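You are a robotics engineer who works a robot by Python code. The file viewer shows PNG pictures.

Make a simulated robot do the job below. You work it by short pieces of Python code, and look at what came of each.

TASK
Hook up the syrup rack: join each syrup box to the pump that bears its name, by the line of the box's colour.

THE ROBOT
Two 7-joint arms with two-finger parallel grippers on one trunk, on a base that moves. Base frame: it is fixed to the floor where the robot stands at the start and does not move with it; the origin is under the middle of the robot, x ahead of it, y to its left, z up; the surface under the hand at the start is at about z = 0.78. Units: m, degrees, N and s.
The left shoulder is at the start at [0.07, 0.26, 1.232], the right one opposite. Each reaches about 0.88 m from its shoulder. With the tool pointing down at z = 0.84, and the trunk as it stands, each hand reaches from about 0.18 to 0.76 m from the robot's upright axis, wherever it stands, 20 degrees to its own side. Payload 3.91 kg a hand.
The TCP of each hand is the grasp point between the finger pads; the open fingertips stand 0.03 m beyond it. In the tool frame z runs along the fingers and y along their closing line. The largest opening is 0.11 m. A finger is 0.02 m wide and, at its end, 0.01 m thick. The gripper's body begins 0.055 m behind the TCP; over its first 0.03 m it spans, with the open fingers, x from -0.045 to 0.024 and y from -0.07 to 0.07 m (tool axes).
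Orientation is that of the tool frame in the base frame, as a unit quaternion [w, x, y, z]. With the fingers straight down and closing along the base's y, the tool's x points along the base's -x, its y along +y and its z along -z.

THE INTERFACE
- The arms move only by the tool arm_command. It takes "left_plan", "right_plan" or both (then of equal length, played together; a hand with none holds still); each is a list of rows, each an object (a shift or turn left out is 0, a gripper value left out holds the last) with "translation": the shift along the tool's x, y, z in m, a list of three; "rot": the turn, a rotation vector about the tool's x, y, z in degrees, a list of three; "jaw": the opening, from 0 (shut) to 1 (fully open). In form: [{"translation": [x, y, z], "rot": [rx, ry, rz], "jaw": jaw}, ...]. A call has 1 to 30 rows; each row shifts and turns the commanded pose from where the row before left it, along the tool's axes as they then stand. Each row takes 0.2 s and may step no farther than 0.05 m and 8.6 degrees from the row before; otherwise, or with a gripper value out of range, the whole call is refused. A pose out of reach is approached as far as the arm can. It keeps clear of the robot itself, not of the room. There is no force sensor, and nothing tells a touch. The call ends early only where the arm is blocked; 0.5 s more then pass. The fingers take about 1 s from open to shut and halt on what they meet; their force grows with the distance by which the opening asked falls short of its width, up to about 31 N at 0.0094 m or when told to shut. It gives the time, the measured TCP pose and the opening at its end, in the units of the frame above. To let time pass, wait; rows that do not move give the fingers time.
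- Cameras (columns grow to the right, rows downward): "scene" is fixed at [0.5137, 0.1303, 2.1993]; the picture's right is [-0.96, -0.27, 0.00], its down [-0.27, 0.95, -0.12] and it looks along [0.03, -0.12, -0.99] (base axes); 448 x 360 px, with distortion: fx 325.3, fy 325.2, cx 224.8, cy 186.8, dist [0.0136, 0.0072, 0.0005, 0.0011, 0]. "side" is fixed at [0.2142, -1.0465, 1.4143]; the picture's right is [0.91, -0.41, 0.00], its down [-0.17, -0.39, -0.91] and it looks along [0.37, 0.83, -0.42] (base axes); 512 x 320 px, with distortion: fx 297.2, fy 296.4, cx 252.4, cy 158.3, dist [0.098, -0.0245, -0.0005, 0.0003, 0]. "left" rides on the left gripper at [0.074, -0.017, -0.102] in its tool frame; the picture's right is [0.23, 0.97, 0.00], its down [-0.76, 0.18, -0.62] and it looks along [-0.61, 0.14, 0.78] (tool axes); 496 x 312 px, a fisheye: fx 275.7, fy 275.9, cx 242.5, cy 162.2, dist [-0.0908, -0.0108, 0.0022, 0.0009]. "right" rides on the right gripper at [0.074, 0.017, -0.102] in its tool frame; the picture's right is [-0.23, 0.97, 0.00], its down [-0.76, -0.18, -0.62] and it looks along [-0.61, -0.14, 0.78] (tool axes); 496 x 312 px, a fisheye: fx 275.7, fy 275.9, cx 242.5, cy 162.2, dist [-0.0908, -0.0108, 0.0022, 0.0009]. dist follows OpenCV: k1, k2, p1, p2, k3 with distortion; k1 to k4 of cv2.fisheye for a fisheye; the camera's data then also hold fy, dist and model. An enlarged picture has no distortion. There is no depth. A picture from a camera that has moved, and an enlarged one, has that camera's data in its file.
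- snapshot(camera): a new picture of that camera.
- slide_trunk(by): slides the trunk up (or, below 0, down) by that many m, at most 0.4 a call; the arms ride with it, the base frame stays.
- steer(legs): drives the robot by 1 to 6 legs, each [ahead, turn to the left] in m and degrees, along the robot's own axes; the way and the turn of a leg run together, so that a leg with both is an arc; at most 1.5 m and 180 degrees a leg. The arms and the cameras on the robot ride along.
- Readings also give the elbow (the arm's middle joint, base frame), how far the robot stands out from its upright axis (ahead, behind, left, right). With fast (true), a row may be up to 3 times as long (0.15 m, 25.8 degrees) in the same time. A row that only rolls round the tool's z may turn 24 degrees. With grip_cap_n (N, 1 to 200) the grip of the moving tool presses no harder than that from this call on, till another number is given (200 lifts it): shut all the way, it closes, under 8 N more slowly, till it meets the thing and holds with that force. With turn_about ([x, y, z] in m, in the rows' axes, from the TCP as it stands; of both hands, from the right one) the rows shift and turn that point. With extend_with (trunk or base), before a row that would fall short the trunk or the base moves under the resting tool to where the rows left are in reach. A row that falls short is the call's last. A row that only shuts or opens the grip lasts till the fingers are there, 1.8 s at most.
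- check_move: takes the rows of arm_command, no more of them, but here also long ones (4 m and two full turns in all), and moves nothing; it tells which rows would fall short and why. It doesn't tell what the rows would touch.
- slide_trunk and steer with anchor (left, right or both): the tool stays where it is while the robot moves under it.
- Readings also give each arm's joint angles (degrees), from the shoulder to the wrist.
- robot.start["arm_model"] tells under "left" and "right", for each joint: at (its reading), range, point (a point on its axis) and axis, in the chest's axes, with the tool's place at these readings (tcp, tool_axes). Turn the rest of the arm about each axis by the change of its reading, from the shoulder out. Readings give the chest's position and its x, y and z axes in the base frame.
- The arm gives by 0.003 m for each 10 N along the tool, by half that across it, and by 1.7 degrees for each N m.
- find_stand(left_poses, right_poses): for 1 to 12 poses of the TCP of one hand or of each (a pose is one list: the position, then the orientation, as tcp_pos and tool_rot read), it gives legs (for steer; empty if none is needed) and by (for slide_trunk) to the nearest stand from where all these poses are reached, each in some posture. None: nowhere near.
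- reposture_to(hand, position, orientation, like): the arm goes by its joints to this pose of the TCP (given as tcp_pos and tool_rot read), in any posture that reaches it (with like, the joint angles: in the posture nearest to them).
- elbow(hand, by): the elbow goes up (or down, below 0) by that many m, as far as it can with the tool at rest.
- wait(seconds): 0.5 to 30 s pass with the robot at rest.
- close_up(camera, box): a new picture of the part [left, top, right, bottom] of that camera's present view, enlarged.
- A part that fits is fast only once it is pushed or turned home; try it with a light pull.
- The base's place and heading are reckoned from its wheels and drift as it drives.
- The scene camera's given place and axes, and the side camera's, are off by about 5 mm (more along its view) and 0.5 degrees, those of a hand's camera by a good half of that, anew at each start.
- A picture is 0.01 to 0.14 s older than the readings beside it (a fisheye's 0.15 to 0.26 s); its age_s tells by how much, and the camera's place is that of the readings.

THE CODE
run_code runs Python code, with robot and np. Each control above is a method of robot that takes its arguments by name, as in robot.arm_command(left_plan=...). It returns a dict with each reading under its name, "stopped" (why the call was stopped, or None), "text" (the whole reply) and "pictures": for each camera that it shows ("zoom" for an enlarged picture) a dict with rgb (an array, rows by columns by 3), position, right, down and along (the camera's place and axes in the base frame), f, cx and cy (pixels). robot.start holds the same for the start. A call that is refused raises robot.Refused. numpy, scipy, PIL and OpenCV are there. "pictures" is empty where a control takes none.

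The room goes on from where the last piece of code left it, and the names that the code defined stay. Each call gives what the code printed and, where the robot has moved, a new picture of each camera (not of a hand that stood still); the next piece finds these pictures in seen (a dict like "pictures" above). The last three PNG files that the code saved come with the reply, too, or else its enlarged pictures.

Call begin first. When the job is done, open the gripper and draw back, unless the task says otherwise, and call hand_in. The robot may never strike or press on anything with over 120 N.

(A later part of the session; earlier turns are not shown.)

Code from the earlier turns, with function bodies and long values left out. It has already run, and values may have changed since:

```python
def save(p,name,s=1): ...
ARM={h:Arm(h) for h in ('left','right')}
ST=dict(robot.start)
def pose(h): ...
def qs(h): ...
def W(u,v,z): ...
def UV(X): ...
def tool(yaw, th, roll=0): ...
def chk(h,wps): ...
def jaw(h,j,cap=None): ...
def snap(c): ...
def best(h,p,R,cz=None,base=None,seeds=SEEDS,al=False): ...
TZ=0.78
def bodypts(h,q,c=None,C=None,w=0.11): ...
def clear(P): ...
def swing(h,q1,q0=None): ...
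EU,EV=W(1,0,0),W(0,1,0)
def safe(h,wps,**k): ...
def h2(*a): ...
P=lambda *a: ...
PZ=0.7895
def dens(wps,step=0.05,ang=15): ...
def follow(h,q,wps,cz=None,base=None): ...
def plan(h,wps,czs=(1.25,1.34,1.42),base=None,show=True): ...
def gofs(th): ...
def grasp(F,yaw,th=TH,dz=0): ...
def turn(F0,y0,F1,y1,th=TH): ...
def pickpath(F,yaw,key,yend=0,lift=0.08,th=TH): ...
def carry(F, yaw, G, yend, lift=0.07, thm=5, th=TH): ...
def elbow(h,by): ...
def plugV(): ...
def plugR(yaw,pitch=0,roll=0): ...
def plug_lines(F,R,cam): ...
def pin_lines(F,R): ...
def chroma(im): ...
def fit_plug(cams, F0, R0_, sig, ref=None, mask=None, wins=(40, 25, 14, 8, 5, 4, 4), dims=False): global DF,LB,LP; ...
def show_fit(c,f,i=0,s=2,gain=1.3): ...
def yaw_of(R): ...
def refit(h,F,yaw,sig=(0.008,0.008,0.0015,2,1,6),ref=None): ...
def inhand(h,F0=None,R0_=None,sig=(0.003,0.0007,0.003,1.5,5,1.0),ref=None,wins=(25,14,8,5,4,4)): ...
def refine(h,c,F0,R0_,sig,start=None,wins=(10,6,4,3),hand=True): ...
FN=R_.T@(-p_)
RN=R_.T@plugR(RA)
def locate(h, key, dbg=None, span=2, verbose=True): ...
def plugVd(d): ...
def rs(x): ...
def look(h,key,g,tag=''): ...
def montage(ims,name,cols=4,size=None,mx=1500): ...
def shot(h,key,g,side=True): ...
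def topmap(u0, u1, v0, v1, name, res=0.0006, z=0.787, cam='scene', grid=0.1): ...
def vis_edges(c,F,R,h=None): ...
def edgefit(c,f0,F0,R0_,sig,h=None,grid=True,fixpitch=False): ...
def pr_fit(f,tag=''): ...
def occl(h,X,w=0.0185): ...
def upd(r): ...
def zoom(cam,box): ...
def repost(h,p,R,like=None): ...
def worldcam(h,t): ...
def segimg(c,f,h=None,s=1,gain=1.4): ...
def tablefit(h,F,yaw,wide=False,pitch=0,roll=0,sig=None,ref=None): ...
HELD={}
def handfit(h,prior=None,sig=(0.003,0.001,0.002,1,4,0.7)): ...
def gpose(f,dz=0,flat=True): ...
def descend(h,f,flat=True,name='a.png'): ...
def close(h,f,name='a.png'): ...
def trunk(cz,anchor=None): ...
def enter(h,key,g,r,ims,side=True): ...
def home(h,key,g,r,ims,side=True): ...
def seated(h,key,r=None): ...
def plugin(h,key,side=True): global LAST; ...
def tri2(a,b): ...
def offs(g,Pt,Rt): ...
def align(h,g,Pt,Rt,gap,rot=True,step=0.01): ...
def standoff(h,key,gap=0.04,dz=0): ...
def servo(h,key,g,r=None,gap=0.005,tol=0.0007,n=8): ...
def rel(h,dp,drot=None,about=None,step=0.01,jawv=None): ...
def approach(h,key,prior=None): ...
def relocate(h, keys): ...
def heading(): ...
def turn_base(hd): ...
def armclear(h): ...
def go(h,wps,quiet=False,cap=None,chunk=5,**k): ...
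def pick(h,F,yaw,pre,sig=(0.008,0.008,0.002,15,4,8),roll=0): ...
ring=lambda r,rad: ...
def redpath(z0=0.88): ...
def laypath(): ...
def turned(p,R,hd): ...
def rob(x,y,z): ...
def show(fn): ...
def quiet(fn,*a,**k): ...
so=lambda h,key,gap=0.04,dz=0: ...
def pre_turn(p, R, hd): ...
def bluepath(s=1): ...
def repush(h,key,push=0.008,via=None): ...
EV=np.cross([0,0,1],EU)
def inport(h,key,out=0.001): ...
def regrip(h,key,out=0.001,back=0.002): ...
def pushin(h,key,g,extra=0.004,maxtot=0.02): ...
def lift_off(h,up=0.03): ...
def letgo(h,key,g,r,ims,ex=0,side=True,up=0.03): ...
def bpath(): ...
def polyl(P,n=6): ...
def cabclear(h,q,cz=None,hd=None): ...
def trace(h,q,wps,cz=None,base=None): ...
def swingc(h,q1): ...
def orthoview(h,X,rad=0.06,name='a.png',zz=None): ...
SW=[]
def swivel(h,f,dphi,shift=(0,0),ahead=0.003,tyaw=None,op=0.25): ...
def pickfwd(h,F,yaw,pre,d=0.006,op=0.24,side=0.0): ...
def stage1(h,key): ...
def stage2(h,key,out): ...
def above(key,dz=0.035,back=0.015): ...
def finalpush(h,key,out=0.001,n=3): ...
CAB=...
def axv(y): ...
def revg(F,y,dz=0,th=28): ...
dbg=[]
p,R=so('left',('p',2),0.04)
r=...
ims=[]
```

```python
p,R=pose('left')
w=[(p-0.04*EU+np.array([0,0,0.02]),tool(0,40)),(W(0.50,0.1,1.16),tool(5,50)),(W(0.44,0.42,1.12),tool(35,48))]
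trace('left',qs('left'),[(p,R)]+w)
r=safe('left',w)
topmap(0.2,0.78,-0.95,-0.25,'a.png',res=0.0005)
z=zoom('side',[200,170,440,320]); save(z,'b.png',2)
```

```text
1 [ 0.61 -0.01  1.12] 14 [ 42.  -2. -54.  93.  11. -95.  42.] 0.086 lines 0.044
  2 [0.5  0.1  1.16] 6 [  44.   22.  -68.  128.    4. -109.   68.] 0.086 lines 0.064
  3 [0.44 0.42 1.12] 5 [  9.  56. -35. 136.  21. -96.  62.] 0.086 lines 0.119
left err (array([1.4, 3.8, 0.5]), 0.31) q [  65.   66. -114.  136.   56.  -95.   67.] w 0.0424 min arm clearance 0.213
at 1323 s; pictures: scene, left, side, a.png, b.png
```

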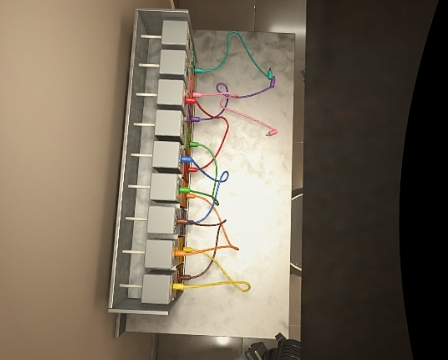

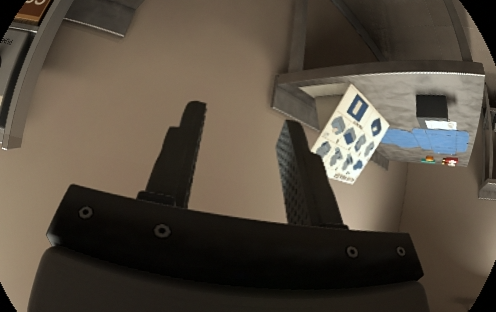

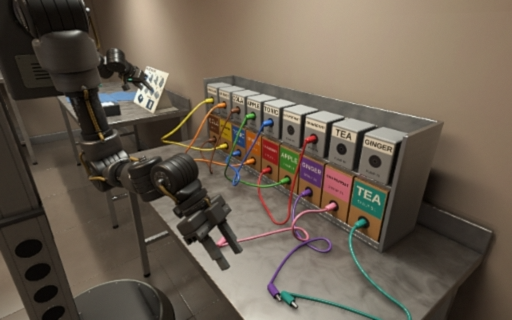

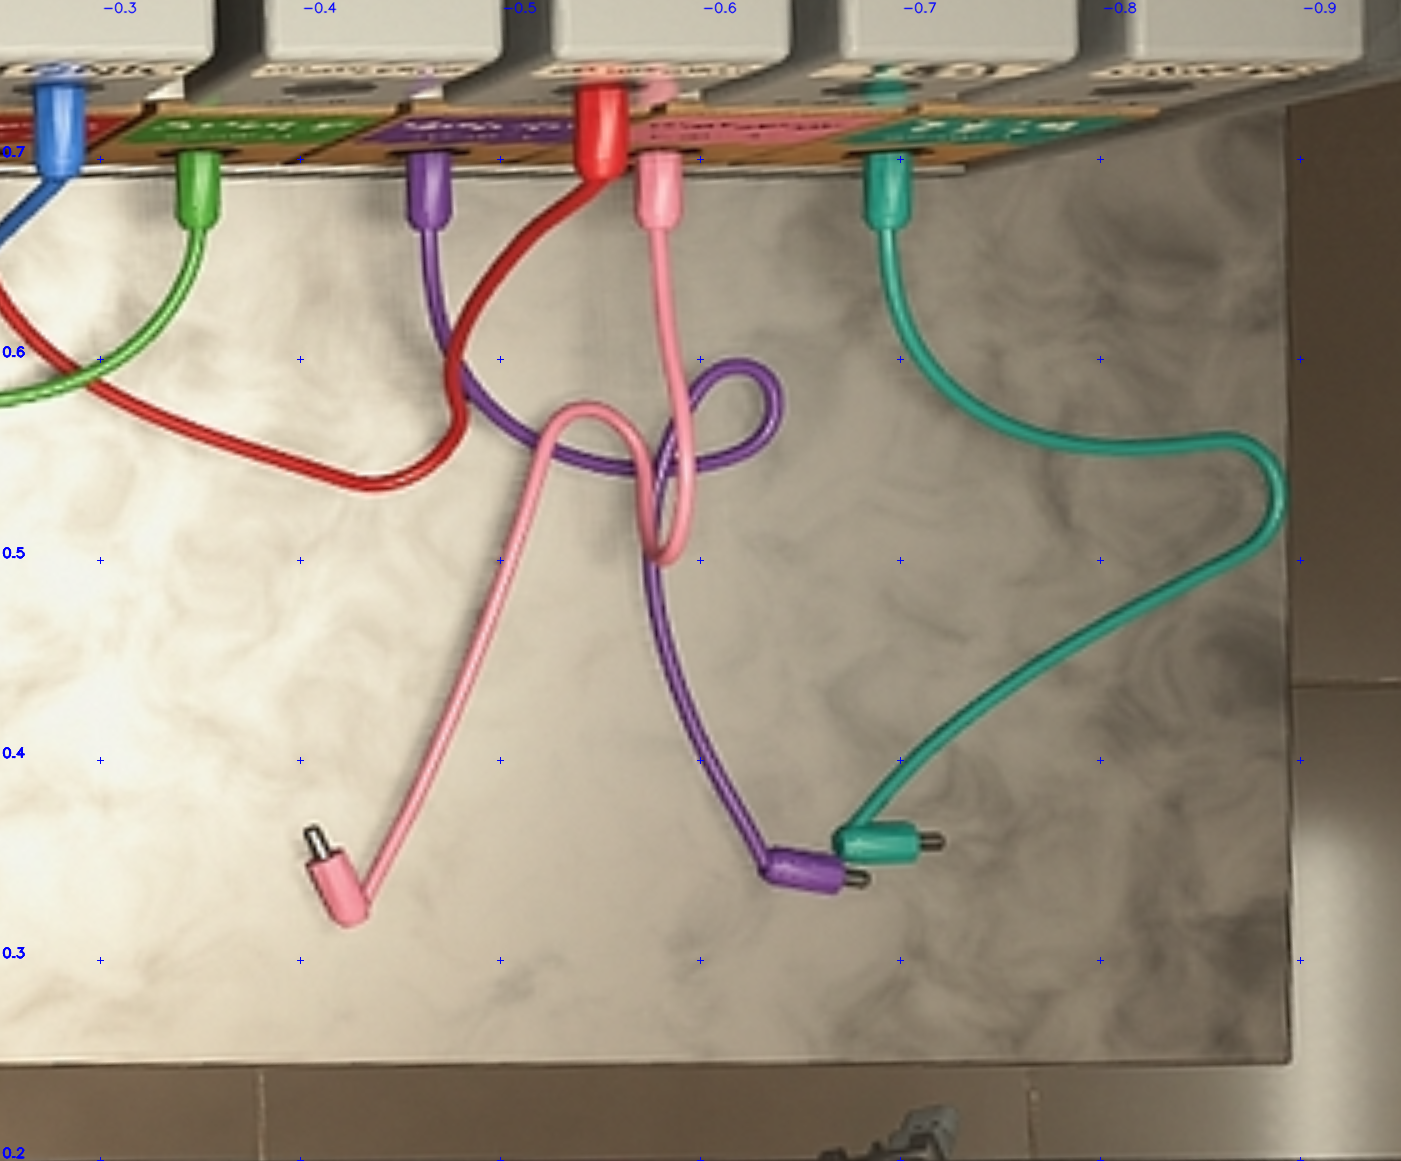

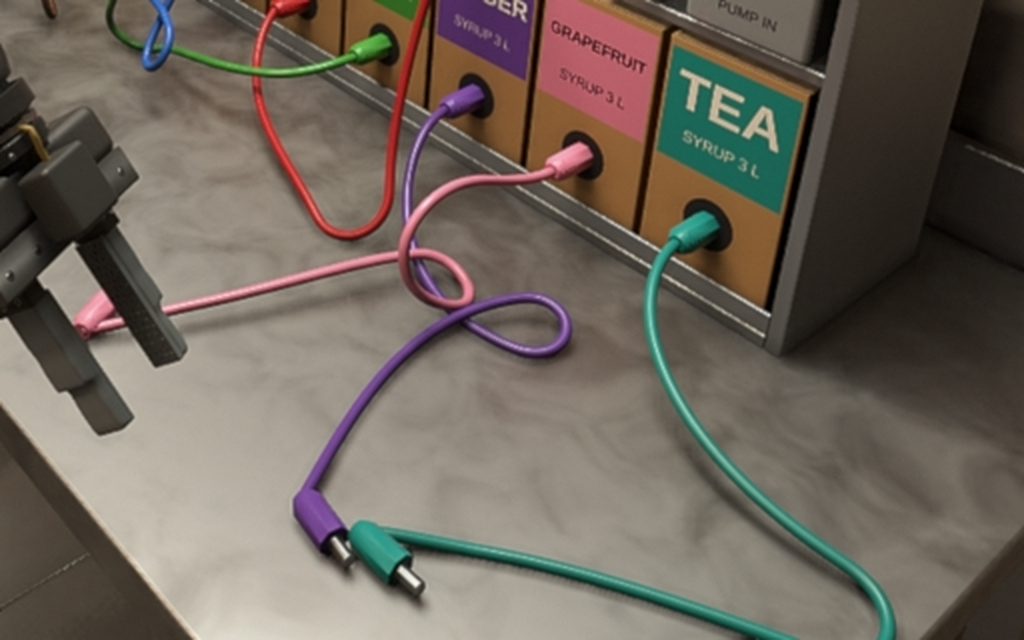

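```python
CAB=np.vstack([CAB,polyl([(0.69,-0.01,1.056),(0.65,-0.01,1.056),(0.58,-0.01,0.93),(0.53,-0.01,0.83)]),polyl([(0.56,-0.46,0.83),(0.54,-0.43,0.80),(0.58,-0.3,0.83)])])
HELD['right']=dict(F=FN,R=RN)
def nose(F,y,dz=0,flip=0,ahead=0.003):
    p=np.array(F,float)+ahead*axv(y); p[2]=TZ+0.033+dz; return p,tool(y+flip,0)
Fp=W(0.353,-0.417,PZ); yp=22; Fq=W(0.365,-0.265,PZ); yq=85
for flip in (0,180):
    w=[nose(Fp,yp,0.05,flip),nose(Fp,yp,0,flip),nose(Fp,yp,0.03,flip),nose(Fq,yq,0.02,flip),nose(Fq,yq,0,flip)]
    S=best('right',*w[0],al=True); print(flip,[(int(s[0]),np.round(s[1])) for s in S[:3]])
    for s in S[:2]: trace('right',s[1],w)
w=[grasp(Fq,yq,dz=0.05),grasp(Fq,yq),grasp(Fq,yq,dz=0.08),(W(0.42,-0.31,0.97),tool(45,35)),(W(0.52,-0.34,1.04),tool(15,38)),so('right',('p',5),0.06),so('right',('p',5),-0.02)]
S=best('right',*w[0],al=True); print([(int(s[0]),np.round(s[1])) for s in S[:3]])
for s in S[:2]: trace('right',s[1],w)
```

```text
0 [(36, array([  53.,   59., -102.,  100.,  -48.,  -25.,  102.])), (15, array([  -5.,    4.,   17.,  102.,   31., -100.,  -68.])), (14, array([ 71.,  -6., 132., 100.,  49., -26., 158.]))]
  1 [ 0.36 -0.42  0.81] 36 [ 43.  55. -95.  90. -44. -25.  95.] 0.252 lines 0.15
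  2 [ 0.36 -0.42  0.84] 36 [ 48.  58. -98.  96. -47. -25.  99.] 0.252 lines 0.15
  3 [ 0.37 -0.26  0.83] 31 [  55.   37. -108.   98.  -53.  -32.   61.] 0.226 lines 0.129
  4 [ 0.37 -0.26  0.81] 31 [  51.   37. -105.   94.  -51.  -33.   56.] 0.226 lines 0.126
  1 [ 0.36 -0.42  0.81] 15 [ -2.  -1.  23.  92.  30. -90. -74.] 0.285 lines 0.15
  2 [ 0.36 -0.42  0.84] 15 [ -4.   2.  19.  98.  32. -96. -71.] 0.285 lines 0.15
  3 [ 0.37 -0.26  0.83] 15 [  -7.    3.   -9.  100.   30.  -94. -104.] 0.276 lines 0.129
  4 [ 0.37 -0.26  0.81] 15 [  -7.    0.   -5.   97.   21.  -90. -100.] 0.276 lines 0.126
180 [(36, array([  52.,   59., -101.,  100.,  -48.,  -25.,  -78.])), (15, array([  -5.,    4.,   16.,  101.,   32., -100.,  112.])), (15, array([ 69.,  -8., 127.,  99.,  53., -27., -20.]))]
  1 [ 0.36 -0.42  0.81] 36 [ 44.  55. -96.  90. -43. -24. -85.] 0.252 lines 0.133
  2 [ 0.36 -0.42  0.84] 36 [ 49.  58. -99.  96. -46. -25. -80.] 0.252 lines 0.133
  3 [ 0.37 -0.26  0.83] 32 [  55.   37. -109.   98.  -52.  -32. -119.] 0.227 lines 0.129
  4 [ 0.37 -0.26  0.81] 32 [  51.   37. -105.   94.  -51.  -33. -124.] 0.227 lines 0.126
  1 [ 0.36 -0.42  0.81] 15 [ -2.  -1.  23.  92.  31. -90. 106.] 0.285 lines 0.133
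  2 [ 0.36 -0.42  0.84] 15 [ -4.   2.  18.  98.  33. -96. 108.] 0.285 lines 0.133
  3 [ 0.37 -0.26  0.83] 15 [ -6.   3. -10. 100.  32. -94.  74.] 0.276 lines 0.129
  4 [ 0.37 -0.26  0.81] 15 [ -7.   0.  -5.  97.  24. -90.  78.] 0.276 lines 0.126
[(47, array([ 37.,  58., -87.,  97., -31.,  -1.,  28.])), (7, array([ 68.,   2., 140.,  91.,  76., -21.,  80.])), (2, array([   7.,  -16.,   42.,   97.,   28., -113., -150.]))]
  1 [ 0.36 -0.29  0.81] 47 [ 32.  52. -84.  86. -29.   2.  22.] 0.275 lines 0.13
  2 [ 0.36 -0.29  0.89] 41 [ 39.  61. -86. 103. -33.  -3.  31.] 0.274 lines 0.13
  3 [ 0.42 -0.31  0.97] 27 [ 31.  67. -70. 117. -27. -24.  66.] 0.274 lines 0.142
  4 [ 0.52 -0.34  1.04] 26 [ 56.  65. -83. 117. -33. -39. 103.] 0.209 lines 0.083
  5 [ 0.59 -0.34  1.08] 26 [  81.   53. -100.  107.  -52.  -36.  135.] 0.136 lines 0.057
  6 [ 0.67 -0.34  1.08] 26 [ 82.  45. -99.  88. -49. -27. 126.] 0.058 lines 0.045
  1 [ 0.36 -0.29  0.81] 7 [ 60.   1. 136.  78.  76. -25.  90.] 0.222 lines 0.13
  2 [ 0.36 -0.29  0.89] 6 [ 73.   3. 141.  97.  77. -18.  76.] 0.22 lines 0.13
  3 [ 0.42 -0.31  0.97] 2 [ 84.   7. 145. 115.  79. -34.  94.] 0.22 lines 0.142
  4 [ 0.52 -0.34  1.04] 2 [ 94.  -6. 135. 115.  69. -46. 143.] 0.209 lines 0.083
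  5 [ 0.59 -0.34  1.08] -1 [101. -10. 139. 113.  51. -41. 165.] 0 lines 0.069
at 1323 s; pictures: none, as the robot has not moved
```

```python
tp,tR=nose(Fp,yp,0.2)
S=best('right',tp,tR,al=True); qo=[s[1] for s in S if s[1][2]<-70 and s[1][4]<0][0]; print(np.round(qo),swingc('right',qo))
q0=qs('right')
for t in np.linspace(0,1,7):
    x=ARM['right'].fk(q0+(qo-q0)*t)[0]; print(UV(np.array(ST['chest axes']).T@x+ST['chest position']).round(2))
```

```text
[  86.   67. -119.  123.  -63.  -19.  121.] [0.063 0.163 0.083]
[ 0.23 -0.64  0.97]
[ 0.53 -0.58  1.2 ]
[ 0.65 -0.38  1.39]
[ 0.64 -0.18  1.4 ]
[ 0.59 -0.12  1.26]
[ 0.51 -0.24  1.1 ]
[ 0.36 -0.42  1.01]
at 1323 s; pictures: none, as the robot has not moved
```

```python
p,R=pose('right'); w=[(W(0.30,-0.56,0.99),tool(-30,20)),(W(0.33,-0.47,1.0),tool(0,5))]
trace('right',qs('right'),[(p,R)]+w)
r=safe('right',w)
print(qs('right'),swingc('right',qo))
q0=qs('right')
for t in np.linspace(0,1,7):
    x=ARM['right'].fk(q0+(qo-q0)*t)[0]; print(UV(np.array(ST['chest axes']).T@x+ST['chest position']).round(2))
```

```text
1 [ 0.3  -0.56  0.99] 11 [  20.   -8.   83.  121.  -21. -104.  -33.] 0.381 lines 0.252
  2 [ 0.33 -0.47  1.  ] -1 [   9.   -5.   63.  122.   -2. -110.  -40.] 0 lines 0.247
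STOPPED None ["right hand out of reach, approached as far as the arm can: row 3 (row 3: the arm would meet the robot's body; short by 0.017 m and 6.0 degrees)"] (array([-22.3, -71. ,  -7.8]), 25.92) [  12.   -6.   68.  122.   -6. -108.  -38.]
[  11.6   -6.    67.8  121.7   -6.3 -108.3  -38.3] [0.067 0.18  0.089]
[ 0.31 -0.54  0.99]
[ 0.54 -0.52  1.2 ]
[ 0.65 -0.37  1.38]
[ 0.65 -0.19  1.4 ]
[ 0.61 -0.14  1.26]
[ 0.52 -0.25  1.1 ]
[ 0.36 -0.42  1.01]
at 1326 s; pictures: scene, right, side
```

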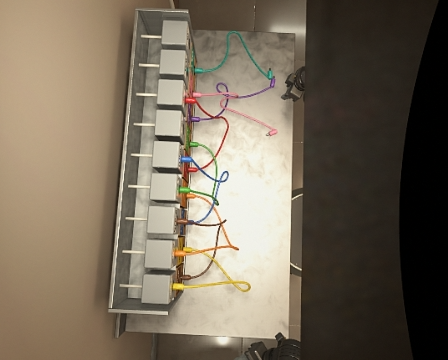

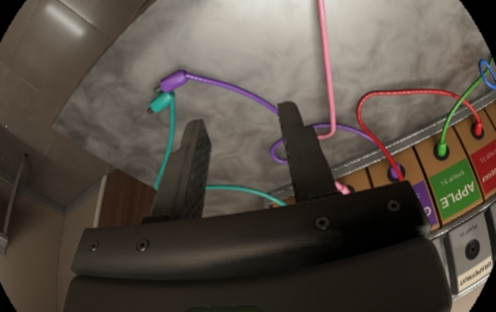

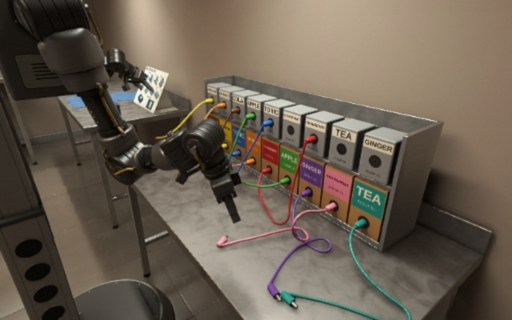

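```python
def fkpose(h,q):
    x,Rr=ARM[h].fk(np.array(q,float))[:2]; C=np.array(ST['chest axes']).T
    return C@x+ST['chest position'], C@Rr
def swing2(h,qa,qb):
    out=[]; X=[]
    for t in np.linspace(0,1,12):
        q=np.array(qa)+(np.array(qb)-qa)*t; P=bodypts(h,q); out.append((*clear(P),cabclear(h,q))); X.append(UV(fkpose(h,q)[0]))
    return np.min(out,axis=0).round(3), np.array(X)[[3,6,9,11]].round(2).tolist()
q0=qs('right')
for qm in ([0,35,-10,118,0,-80,20],[0,45,-25,118,-10,-70,40],[5,55,-40,115,-15,-60,60]):
    print(qm,swing2('right',q0,qm),swing2('right',np.array(qm,float),qo))
```

```text
[0, 35, -10, 118, 0, -80, 20] (array([0.138, 0.18 , 0.084]), [[0.4, -0.57, 1.06], [0.48, -0.54, 1.09], [0.52, -0.47, 1.07], [0.51, -0.43, 1.03]]) (array([0.067, 0.198, 0.053]), [[0.57, -0.26, 1.09], [0.53, -0.22, 1.06], [0.44, -0.32, 1.02], [0.36, -0.42, 1.01]])
[0, 45, -25, 118, -10, -70, 40] (array([0.122, 0.156, 0.08 ]), [[0.43, -0.57, 1.08], [0.51, -0.51, 1.11], [0.53, -0.42, 1.06], [0.48, -0.38, 0.99]]) (array([0.125, 0.156, 0.09 ]), [[0.51, -0.27, 1.02], [0.47, -0.26, 1.01], [0.41, -0.34, 1.0], [0.36, -0.42, 1.01]])
[5, 55, -40, 115, -15, -60, 60] (array([0.089, 0.119, 0.069]), [[0.46, -0.57, 1.1], [0.55, -0.49, 1.13], [0.54, -0.39, 1.04], [0.46, -0.38, 0.95]]) (array([0.173, 0.119, 0.097]), [[0.47, -0.31, 0.97], [0.44, -0.3, 0.98], [0.39, -0.36, 0.99], [0.36, -0.42, 1.01]])
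at 1326 s; pictures: none, as the robot has not moved
```

```python
qm=[0,45,-25,118,-10,-70,40]
repost('right',*fkpose('right',qm),like=[float(x) for x in qm])
print(swingc('right',qo))
repost('right',tp,tR,like=[float(x) for x in qo])
jaw('right',0.25,cap=200)
r=safe('right',[nose(Fp,yp,0.055)],step=0.03)
f=tablefit('right',Fp,yp,wide=True,sig=[0.008,0.008,0.002,15,4,8])
montage([f['im'],orthoview('right',Fp-0.01*EU,0.05)],'a.png',cols=2)
```

```text
repost None (array([ 0.2, -0.5,  0.8]), 0.26) [ -1.  44. -23. 118. -10. -70.  38.]
[0.124 0.157 0.088]
repost None (array([ 0. , -0. , -0.1]), 0.28) [  83.   67. -114.  123.  -65.  -18.  122.]
right err (array([-0.7, -1.3,  1.8]), 0.24) q [  64.   58. -118.  102.  -41.  -23.  106.] w 0.0275 min arm clearance 0.182
  table 114 128 1.02 [ 0.3532 -0.4267  0.7909] yaw 25.8 pitch -0.4 roll -1.8
at 1336 s; pictures: scene, right, side, a.png
```

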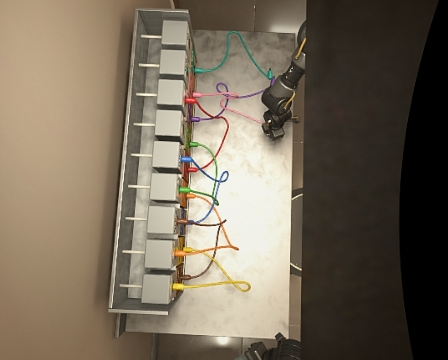

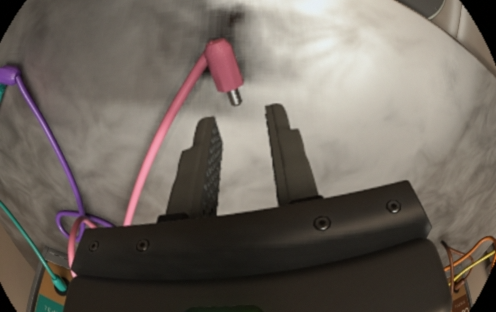

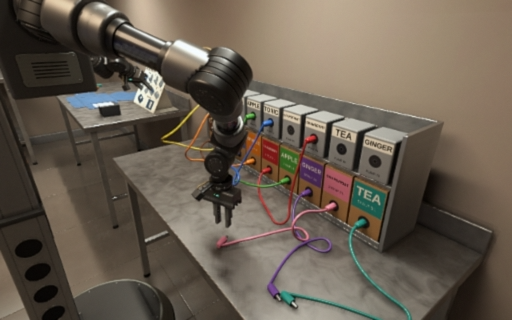

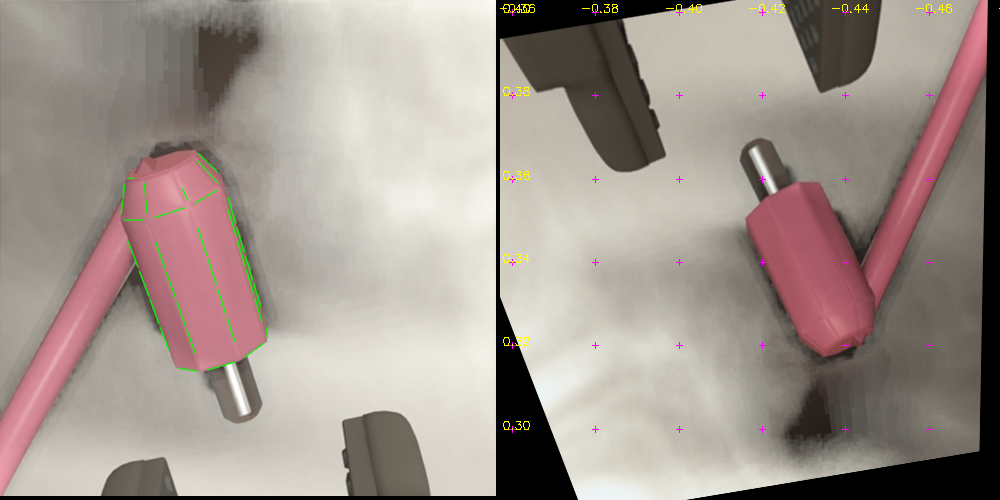

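```python
def unfold(h,f,mids,Fq,yq,flip=0):
    F0,y0=f['F'],f['yaw']
    w=[nose(F0,y0,0.015,flip)]+[nose(Fm,ym,dz,flip) for Fm,ym,dz in mids]+[nose(Fq,yq,0.012,flip)]
    c=chk(h,[nose(F0,y0,0.02,flip),nose(F0,y0,0,flip)]+w)
    if 'every row' not in c: print(c); return False
    if not go(h,[nose(F0,y0,0.02,flip)],step=0.015,quiet=True): return False
    if not go(h,[nose(F0,y0,0,flip)],step=0.008): return False
    SW.clear(); SW.append(snap(h)['rgb'])
    jaw(h,0.0,cap=200); wd=ST[h+'_gripper_width']; print('  width',wd)
    if not 0.016<wd<0.0205: return False
    if not go(h,w,step=0.015,ang=6): return False
    robot.wait(seconds=2); SW.append(snap(h)['rgb'])
    return True
def setdown(h,Fq,yq,flip=0):
    go(h,[nose(Fq,yq,0.0,flip)],step=0.006,quiet=True)
    jaw(h,0.28,cap=200); SW.append(snap(h)['rgb'])
    go(h,[nose(Fq,yq,0.05,flip)],step=0.012,quiet=True); SW.append(snap(h)['rgb'])
Fq=W(0.375,-0.27,PZ); yq=95
ok=unfold('right',f,[(W(0.34,-0.35,PZ),75,0.02)],Fq,yq)
montage(SW,'a.png',cols=2)
topmap(0.2,0.78,-0.75,-0.1,'b.png',res=0.0007)
```

```text
right err (array([-0.1,  0.9,  0.3]), 0.11) q [  57.   53. -118.   91.  -34.  -20.   98.] w 0.0275 min arm clearance 0.126
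  width 0.0185
right err (array([ 0.5, -0.9, -1.3]), 0.25) q [  63.   33. -124.   96.  -42.  -27.   54.] w 0.0183 min arm clearance 0.138
at 1346 s; pictures: scene, right, side, a.png, b.png
```

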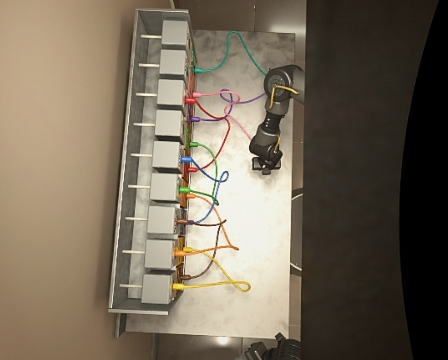

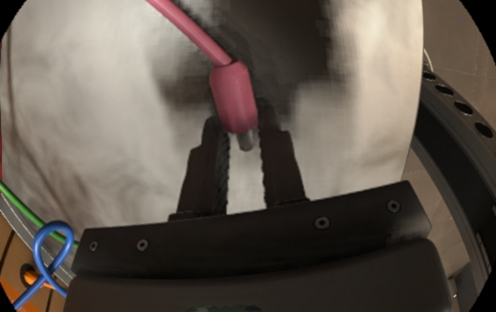

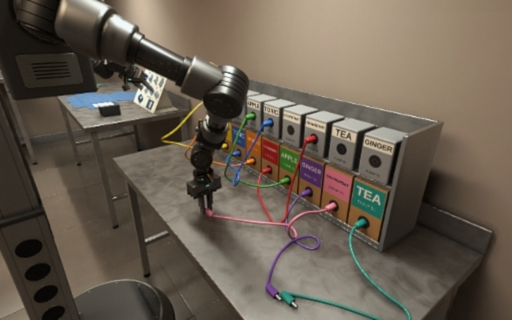

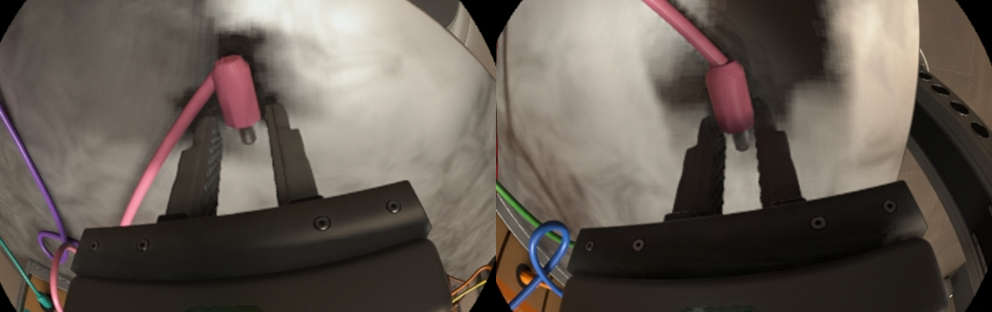

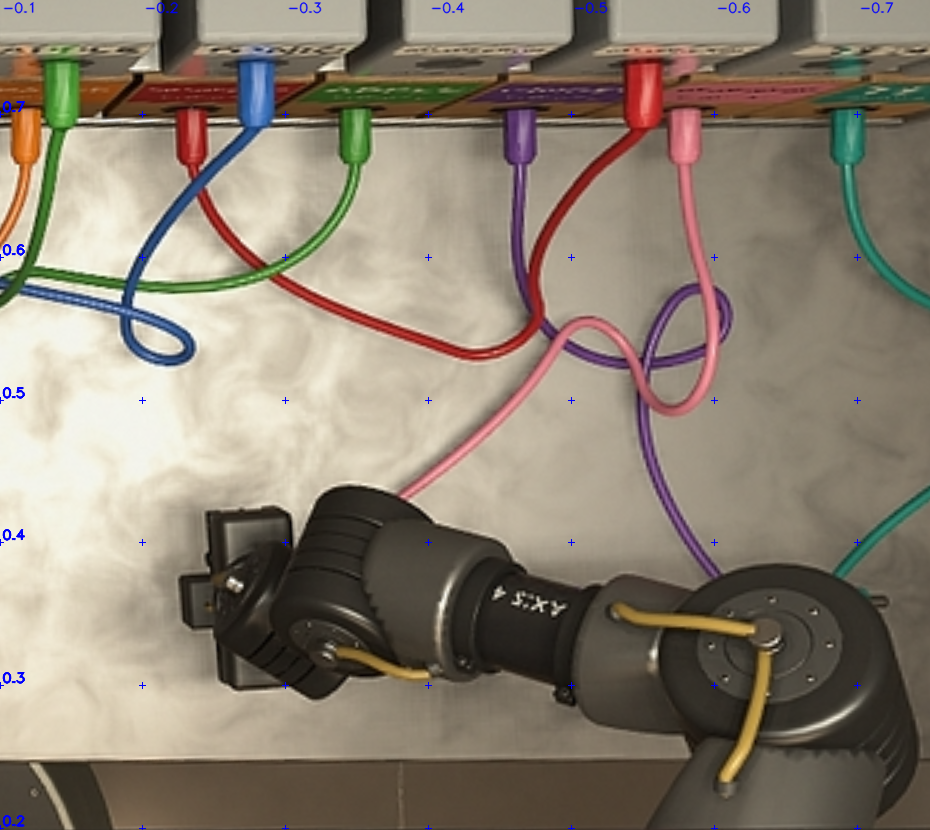

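```python
setdown('right',Fq,yq)
f=tablefit('right',Fq,yq,wide=True,sig=[0.008,0.008,0.002,15,4,8])
montage(SW[-2:]+[f['im'],orthoview('right',Fq,0.05)],'a.png',cols=2)
```

```text
table 129 130 1.05 [ 0.3733 -0.2734  0.7937] yaw 96.7 pitch -0.6 roll -2.2
at 1349 s; pictures: scene, right, side, a.png
```

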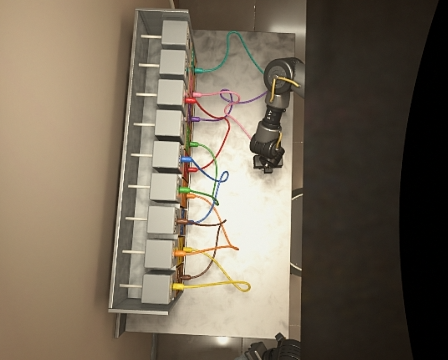

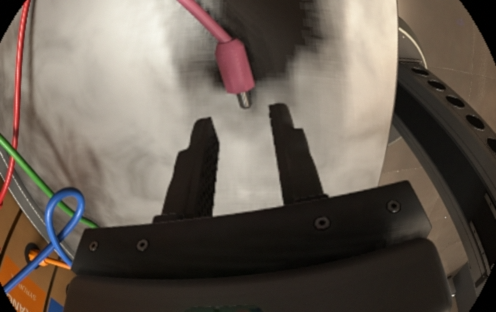

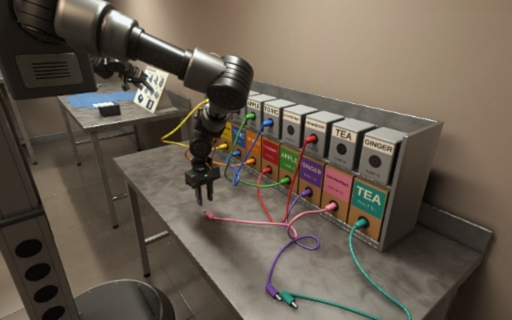

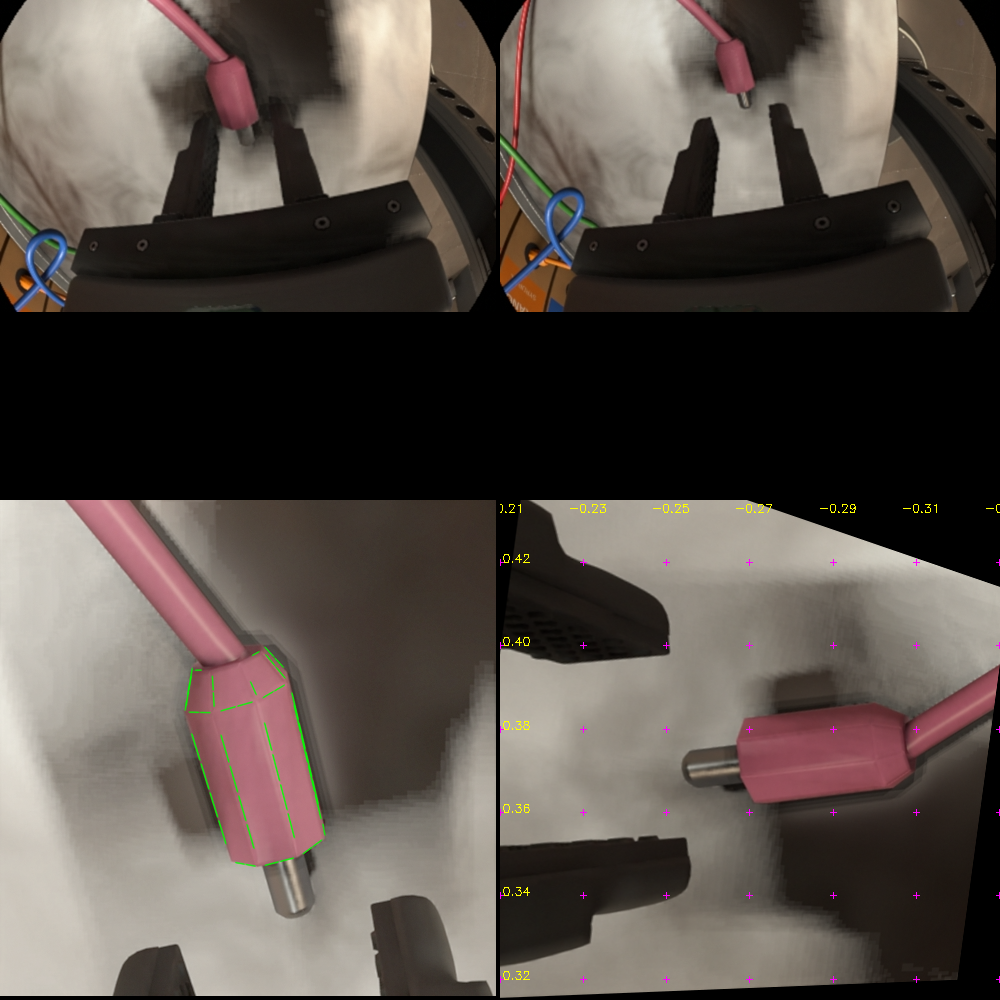

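```python
jaw('right',0.36,cap=200)
F=W(0.3733,-0.272,PZ); ya=96.7
r=pick('right',F,ya,[grasp(F,ya,16,dz=0.07)])
print(r is not None, qs('right'))
```

```text
right err (array([ 3.5, -0.9,  0.3]), 0.14) q [  60.   52. -118.   91.  -22.   10.   28.] w 0.0392 min arm clearance 0.153
  table 115 123 1.02 [ 0.3764 -0.2736  0.7918] yaw 96.5 pitch -0.1 roll -2.1
  table 132 159 1.01 [ 0.375  -0.2728  0.7903] yaw 96.6 pitch -0.1 roll -0.0
  table 139 151 1.0 [ 0.375  -0.2732  0.7905] yaw 97.0 pitch 0.0 roll 0.0
  plug off nominal mm [0.5 0.3 0.7]
  hand 0.91 tip [ 43.9  -0.4 -20.3] mid [ 14.6  -0.2 -20.1] yaw,pitch [-0.2 -0.3] w 0.0184
True [  54.7   47.2 -119.7   81.4  -16.3   14.    26.3]
at 1355 s; pictures: scene, right, side, a.png
```

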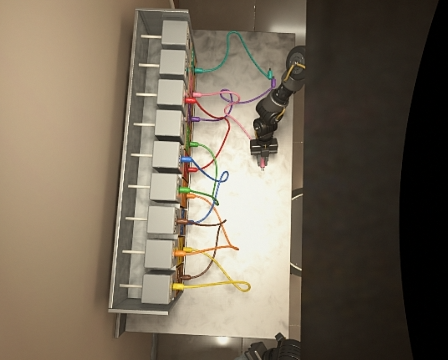

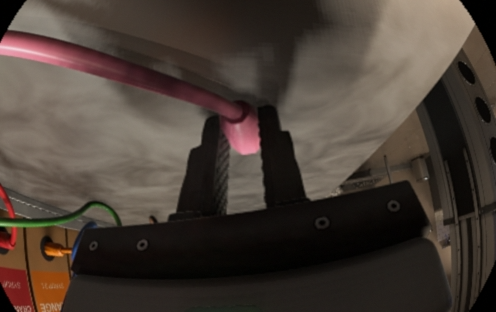

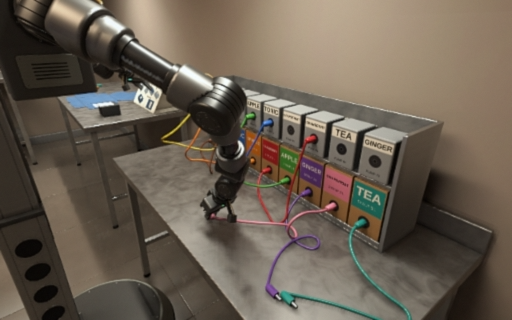

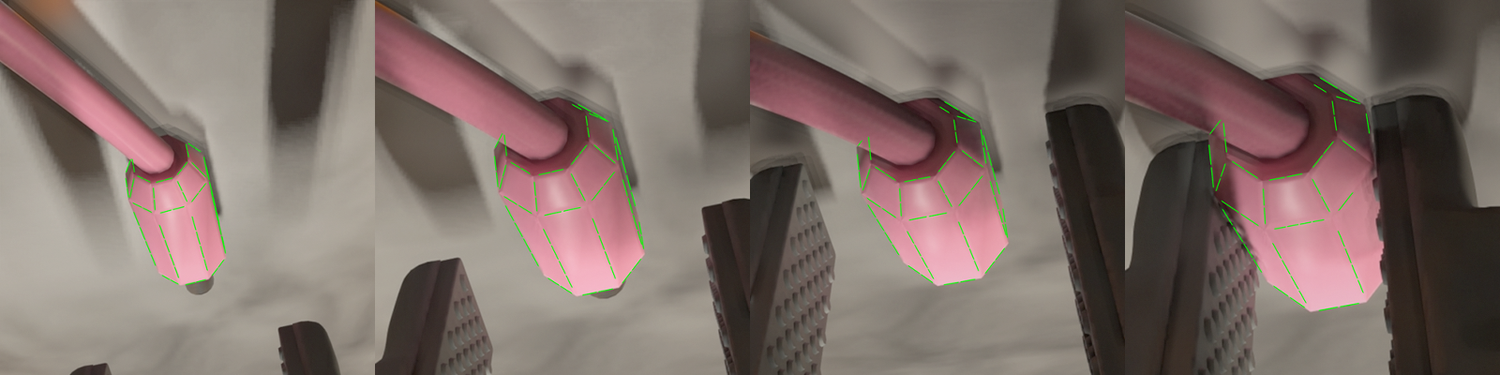

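```python
p,R=pose('right')
w=[(p+np.array([0,0,0.08]),R),(W(0.41,-0.32,0.98),tool(60,36)),(W(0.50,-0.34,1.05),tool(20,38))]
r=safe('right',w,step=0.025,ang=6)
HELD['right']=handfit('right',HELD['right'],sig=(0.003,0.001,0.003,1,8,0.7))
r=safe('right',[standoff('right',('p',5),0.055)],step=0.02)
dbg=[]; r=locate('right',('p',5),dbg=dbg); montage(dbg+[HELD['right']['im']],'a.png',size=300,cols=5)
print(chk('right',[so('right',('p',5),-0.03)]))
z=zoom('side',[200,90,400,290]); save(z,'b.png',2)
```

```text
right err (array([ 0.5, -1.6, -2.3]), 0.43) q [  71.   67. -104.  120.  -26.  -36.  101.] w 0.0179 min arm clearance 0.194
  hand 0.74 tip [ 42.1   0.4 -21.6] mid [ 12.8   0.2 -21.2] yaw,pitch [ 0.4 -0.7] w 0.0179
tool tilt 33.7, clearance at home: fingers 2.1 body 20.2 mm
right err (array([1.2, 1.2, 2.9]), 0.36) q [  83.   52. -103.  106.  -50.  -36.  135.] w 0.0183 min arm clearance 0.131
  locate [(3, 87, [1.7, -6.6, 1.2]), (4, 87, [2.1, -6.1, 1.2]), (5, 62, [1.8, -5.5, 1.4]), (6, 85, [2.7, -5.2, 1.2]), (7, 120, [4.0, -5.8, 0.8])] -> [ 3.3 -5.7  0.9] [0.01 0.   0.15]
every row is in reach
at 1363 s; pictures: scene, right, side, a.png, b.png
```

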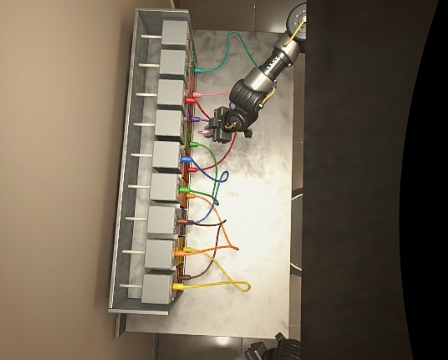

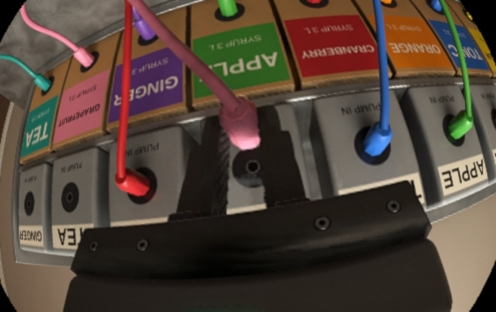

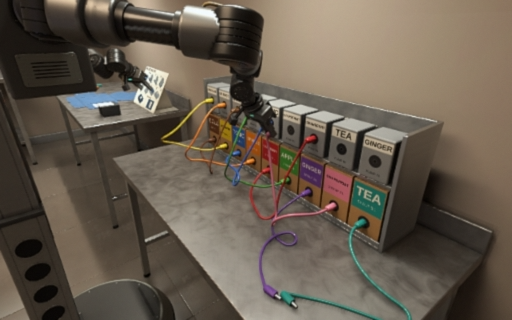

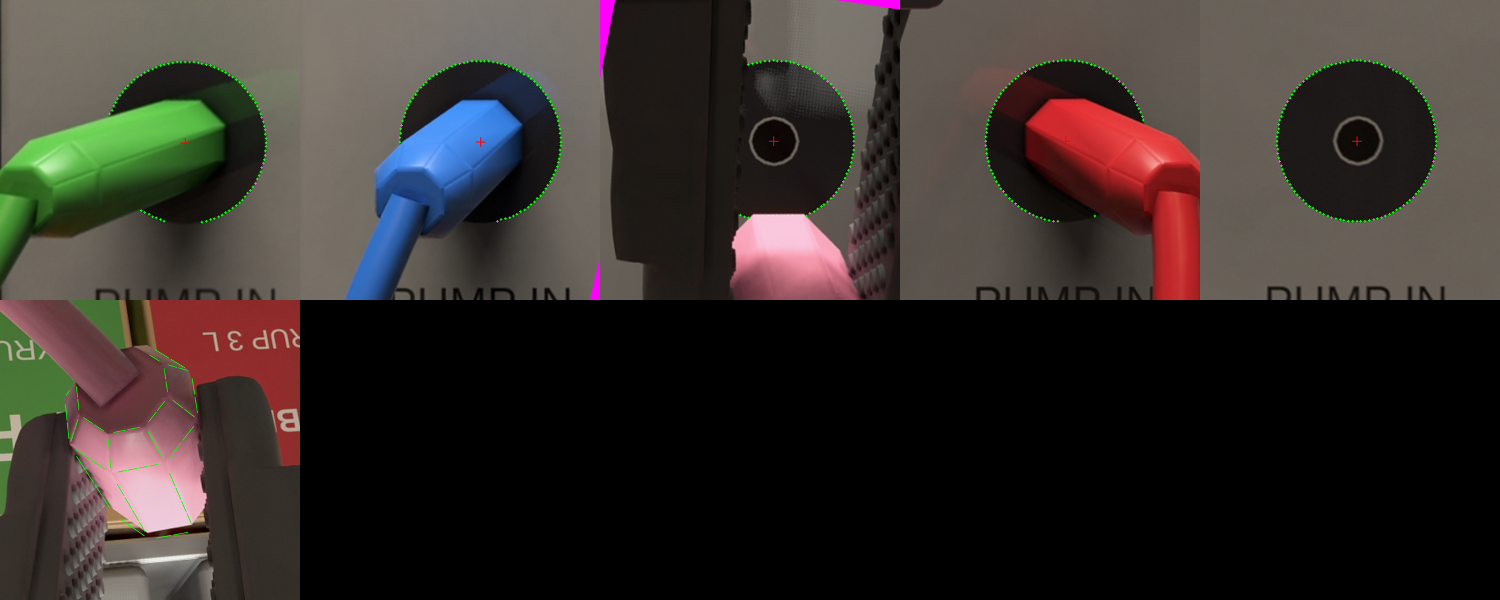

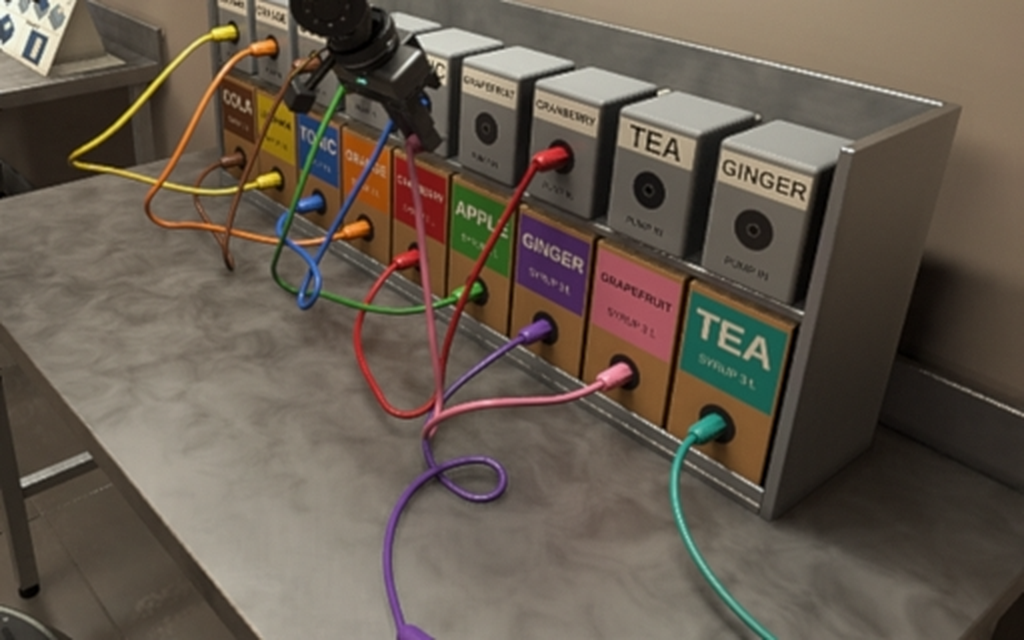

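```python
g=handfit('right',HELD['right'],sig=(0.003,0.001,0.003,1,8,0.7))
g2=handfit('right',g,sig=(0.003,0.001,0.003,1,8,0.7))
montage([g['im'],g2['im']],'a.png',size=496)
s=robot.snapshot(camera='side'); from PIL import Image
Image.fromarray(s['pictures']['side']['rgb']).resize((1024,640)).save('b.png')
```

```text
hand 0.96 tip [ 42.9   0.1 -23.9] mid [ 13.6  -0.  -22.5] yaw,pitch [ 0.3 -2.7] w 0.0183
  hand 0.96 tip [ 43.    0.1 -23.9] mid [ 13.7  -0.  -22.5] yaw,pitch [ 0.3 -2.7] w 0.0183
at 1363 s; pictures: a.png, b.png
```

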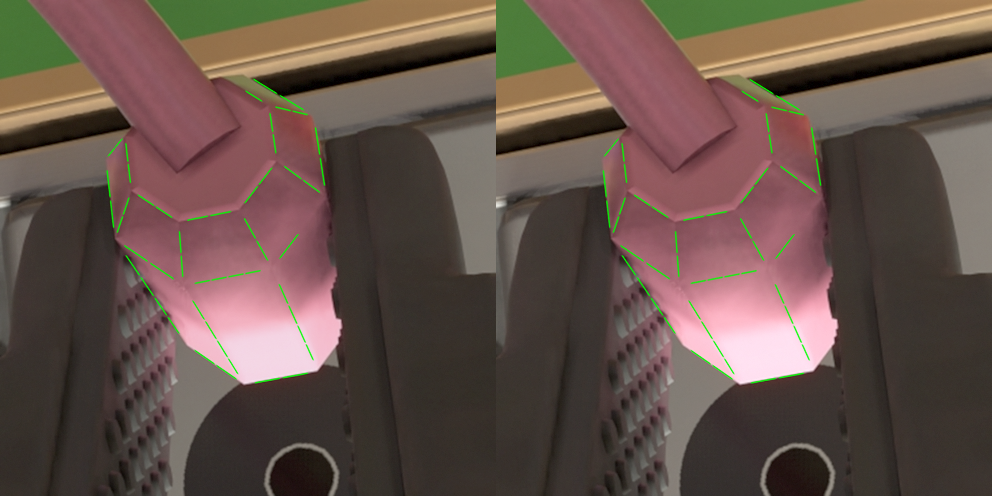

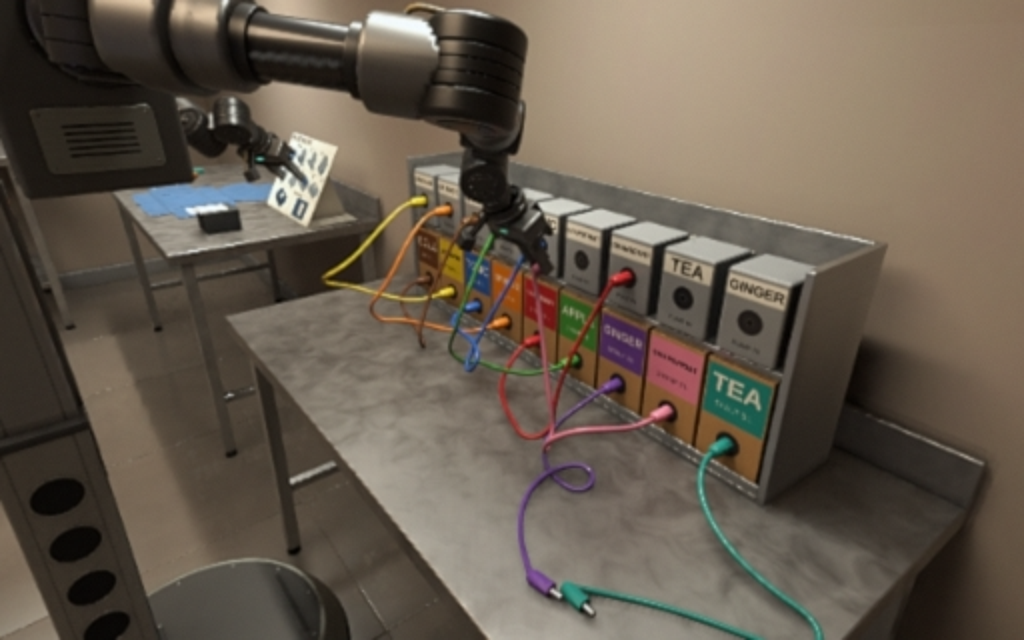

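```python
HELD['right']=g2
p,R=so('right',('p',5),0.04); r=safe('right',[(p-0.005*EV,R)],step=0.02)
plugin('right',('p',5))
```

```text
right err (array([ 0.4, -0.4, -1. ]), 0.3) q [  82.   52. -102.  104.  -46.  -36.  132.] w 0.0183 min arm clearance 0.122
  hand 0.97 tip [ 43.1   0.1 -24. ] mid [ 13.9  -0.1 -22.6] yaw,pitch [ 0.3 -2.7] w 0.0183
  locate [(3, 88, [1.9, -6.9, 0.4]), (4, 85, [2.3, -6.6, 0.6]), (5, 45, [2.0, -6.1, 1.0]), (6, 86, [2.4, -5.8, 0.9]), (7, 120, [3.9, -6.7, 0.6])] -> [ 3.1 -6.3  0.5] [-0.05 -0.01  0.11]
start [-42.4   0.7  -1.5] [-0.1  0.1] [  82.   52. -102.  104.  -46.  -36.  132.]
  hand 0.96 tip [ 43.2   0.1 -23.9] mid [ 13.9  -0.1 -22.6] yaw,pitch [ 0.3 -2.6] w 0.0183
  at tip offset mm [-16.3   1.4   0.8] ang [-0.1  0.3]
  at tip offset mm [-7.1 -0.  -1.1] ang [-0.1  0.1]
  servo tip offset mm [-5.1 -0.1 -0.2] ang [ 0.4 -0.2]
  entered tip offset mm [3.9 0.1 0.5] ang [ 0.4 -0.6]
  hand 0.96 tip [ 43.2  -0.  -23.9] mid [ 13.9  -0.1 -22.6] yaw,pitch [ 0.2 -2.6] w 0.0183
  by new fit [ 3.9 -0.   0.5] [ 0.2 -0.6]
  pushed tip offset mm [11.4  0.2  0.5] ang [ 0.3 -1. ]
  pushed more tip offset mm [14.8  0.2  0.3] ang [ 0.2 -0.9]
  hand 0.97 tip [ 43.2  -0.  -24. ] mid [ 13.9  -0.1 -22.6] yaw,pitch [ 0.2 -2.7] w 0.0183
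  by new fit [14.8  0.1  0.2]
  in port: face mm [-0.4 -0.   0.4] ang [-0.23  0.87  0.03] fit 1.09
  after light pull:
  in port: face mm [-0.3 -0.   0. ] ang [-0.71 -0.77 -0.23] fit 1.06
  seated ('p', 5) face offset mm [-0.43  0.06  0.22] ang [-0.15 -0.85 -0.2 ] 1.07
ok True
at 1378 s; pictures: scene, right, side, a.png
```

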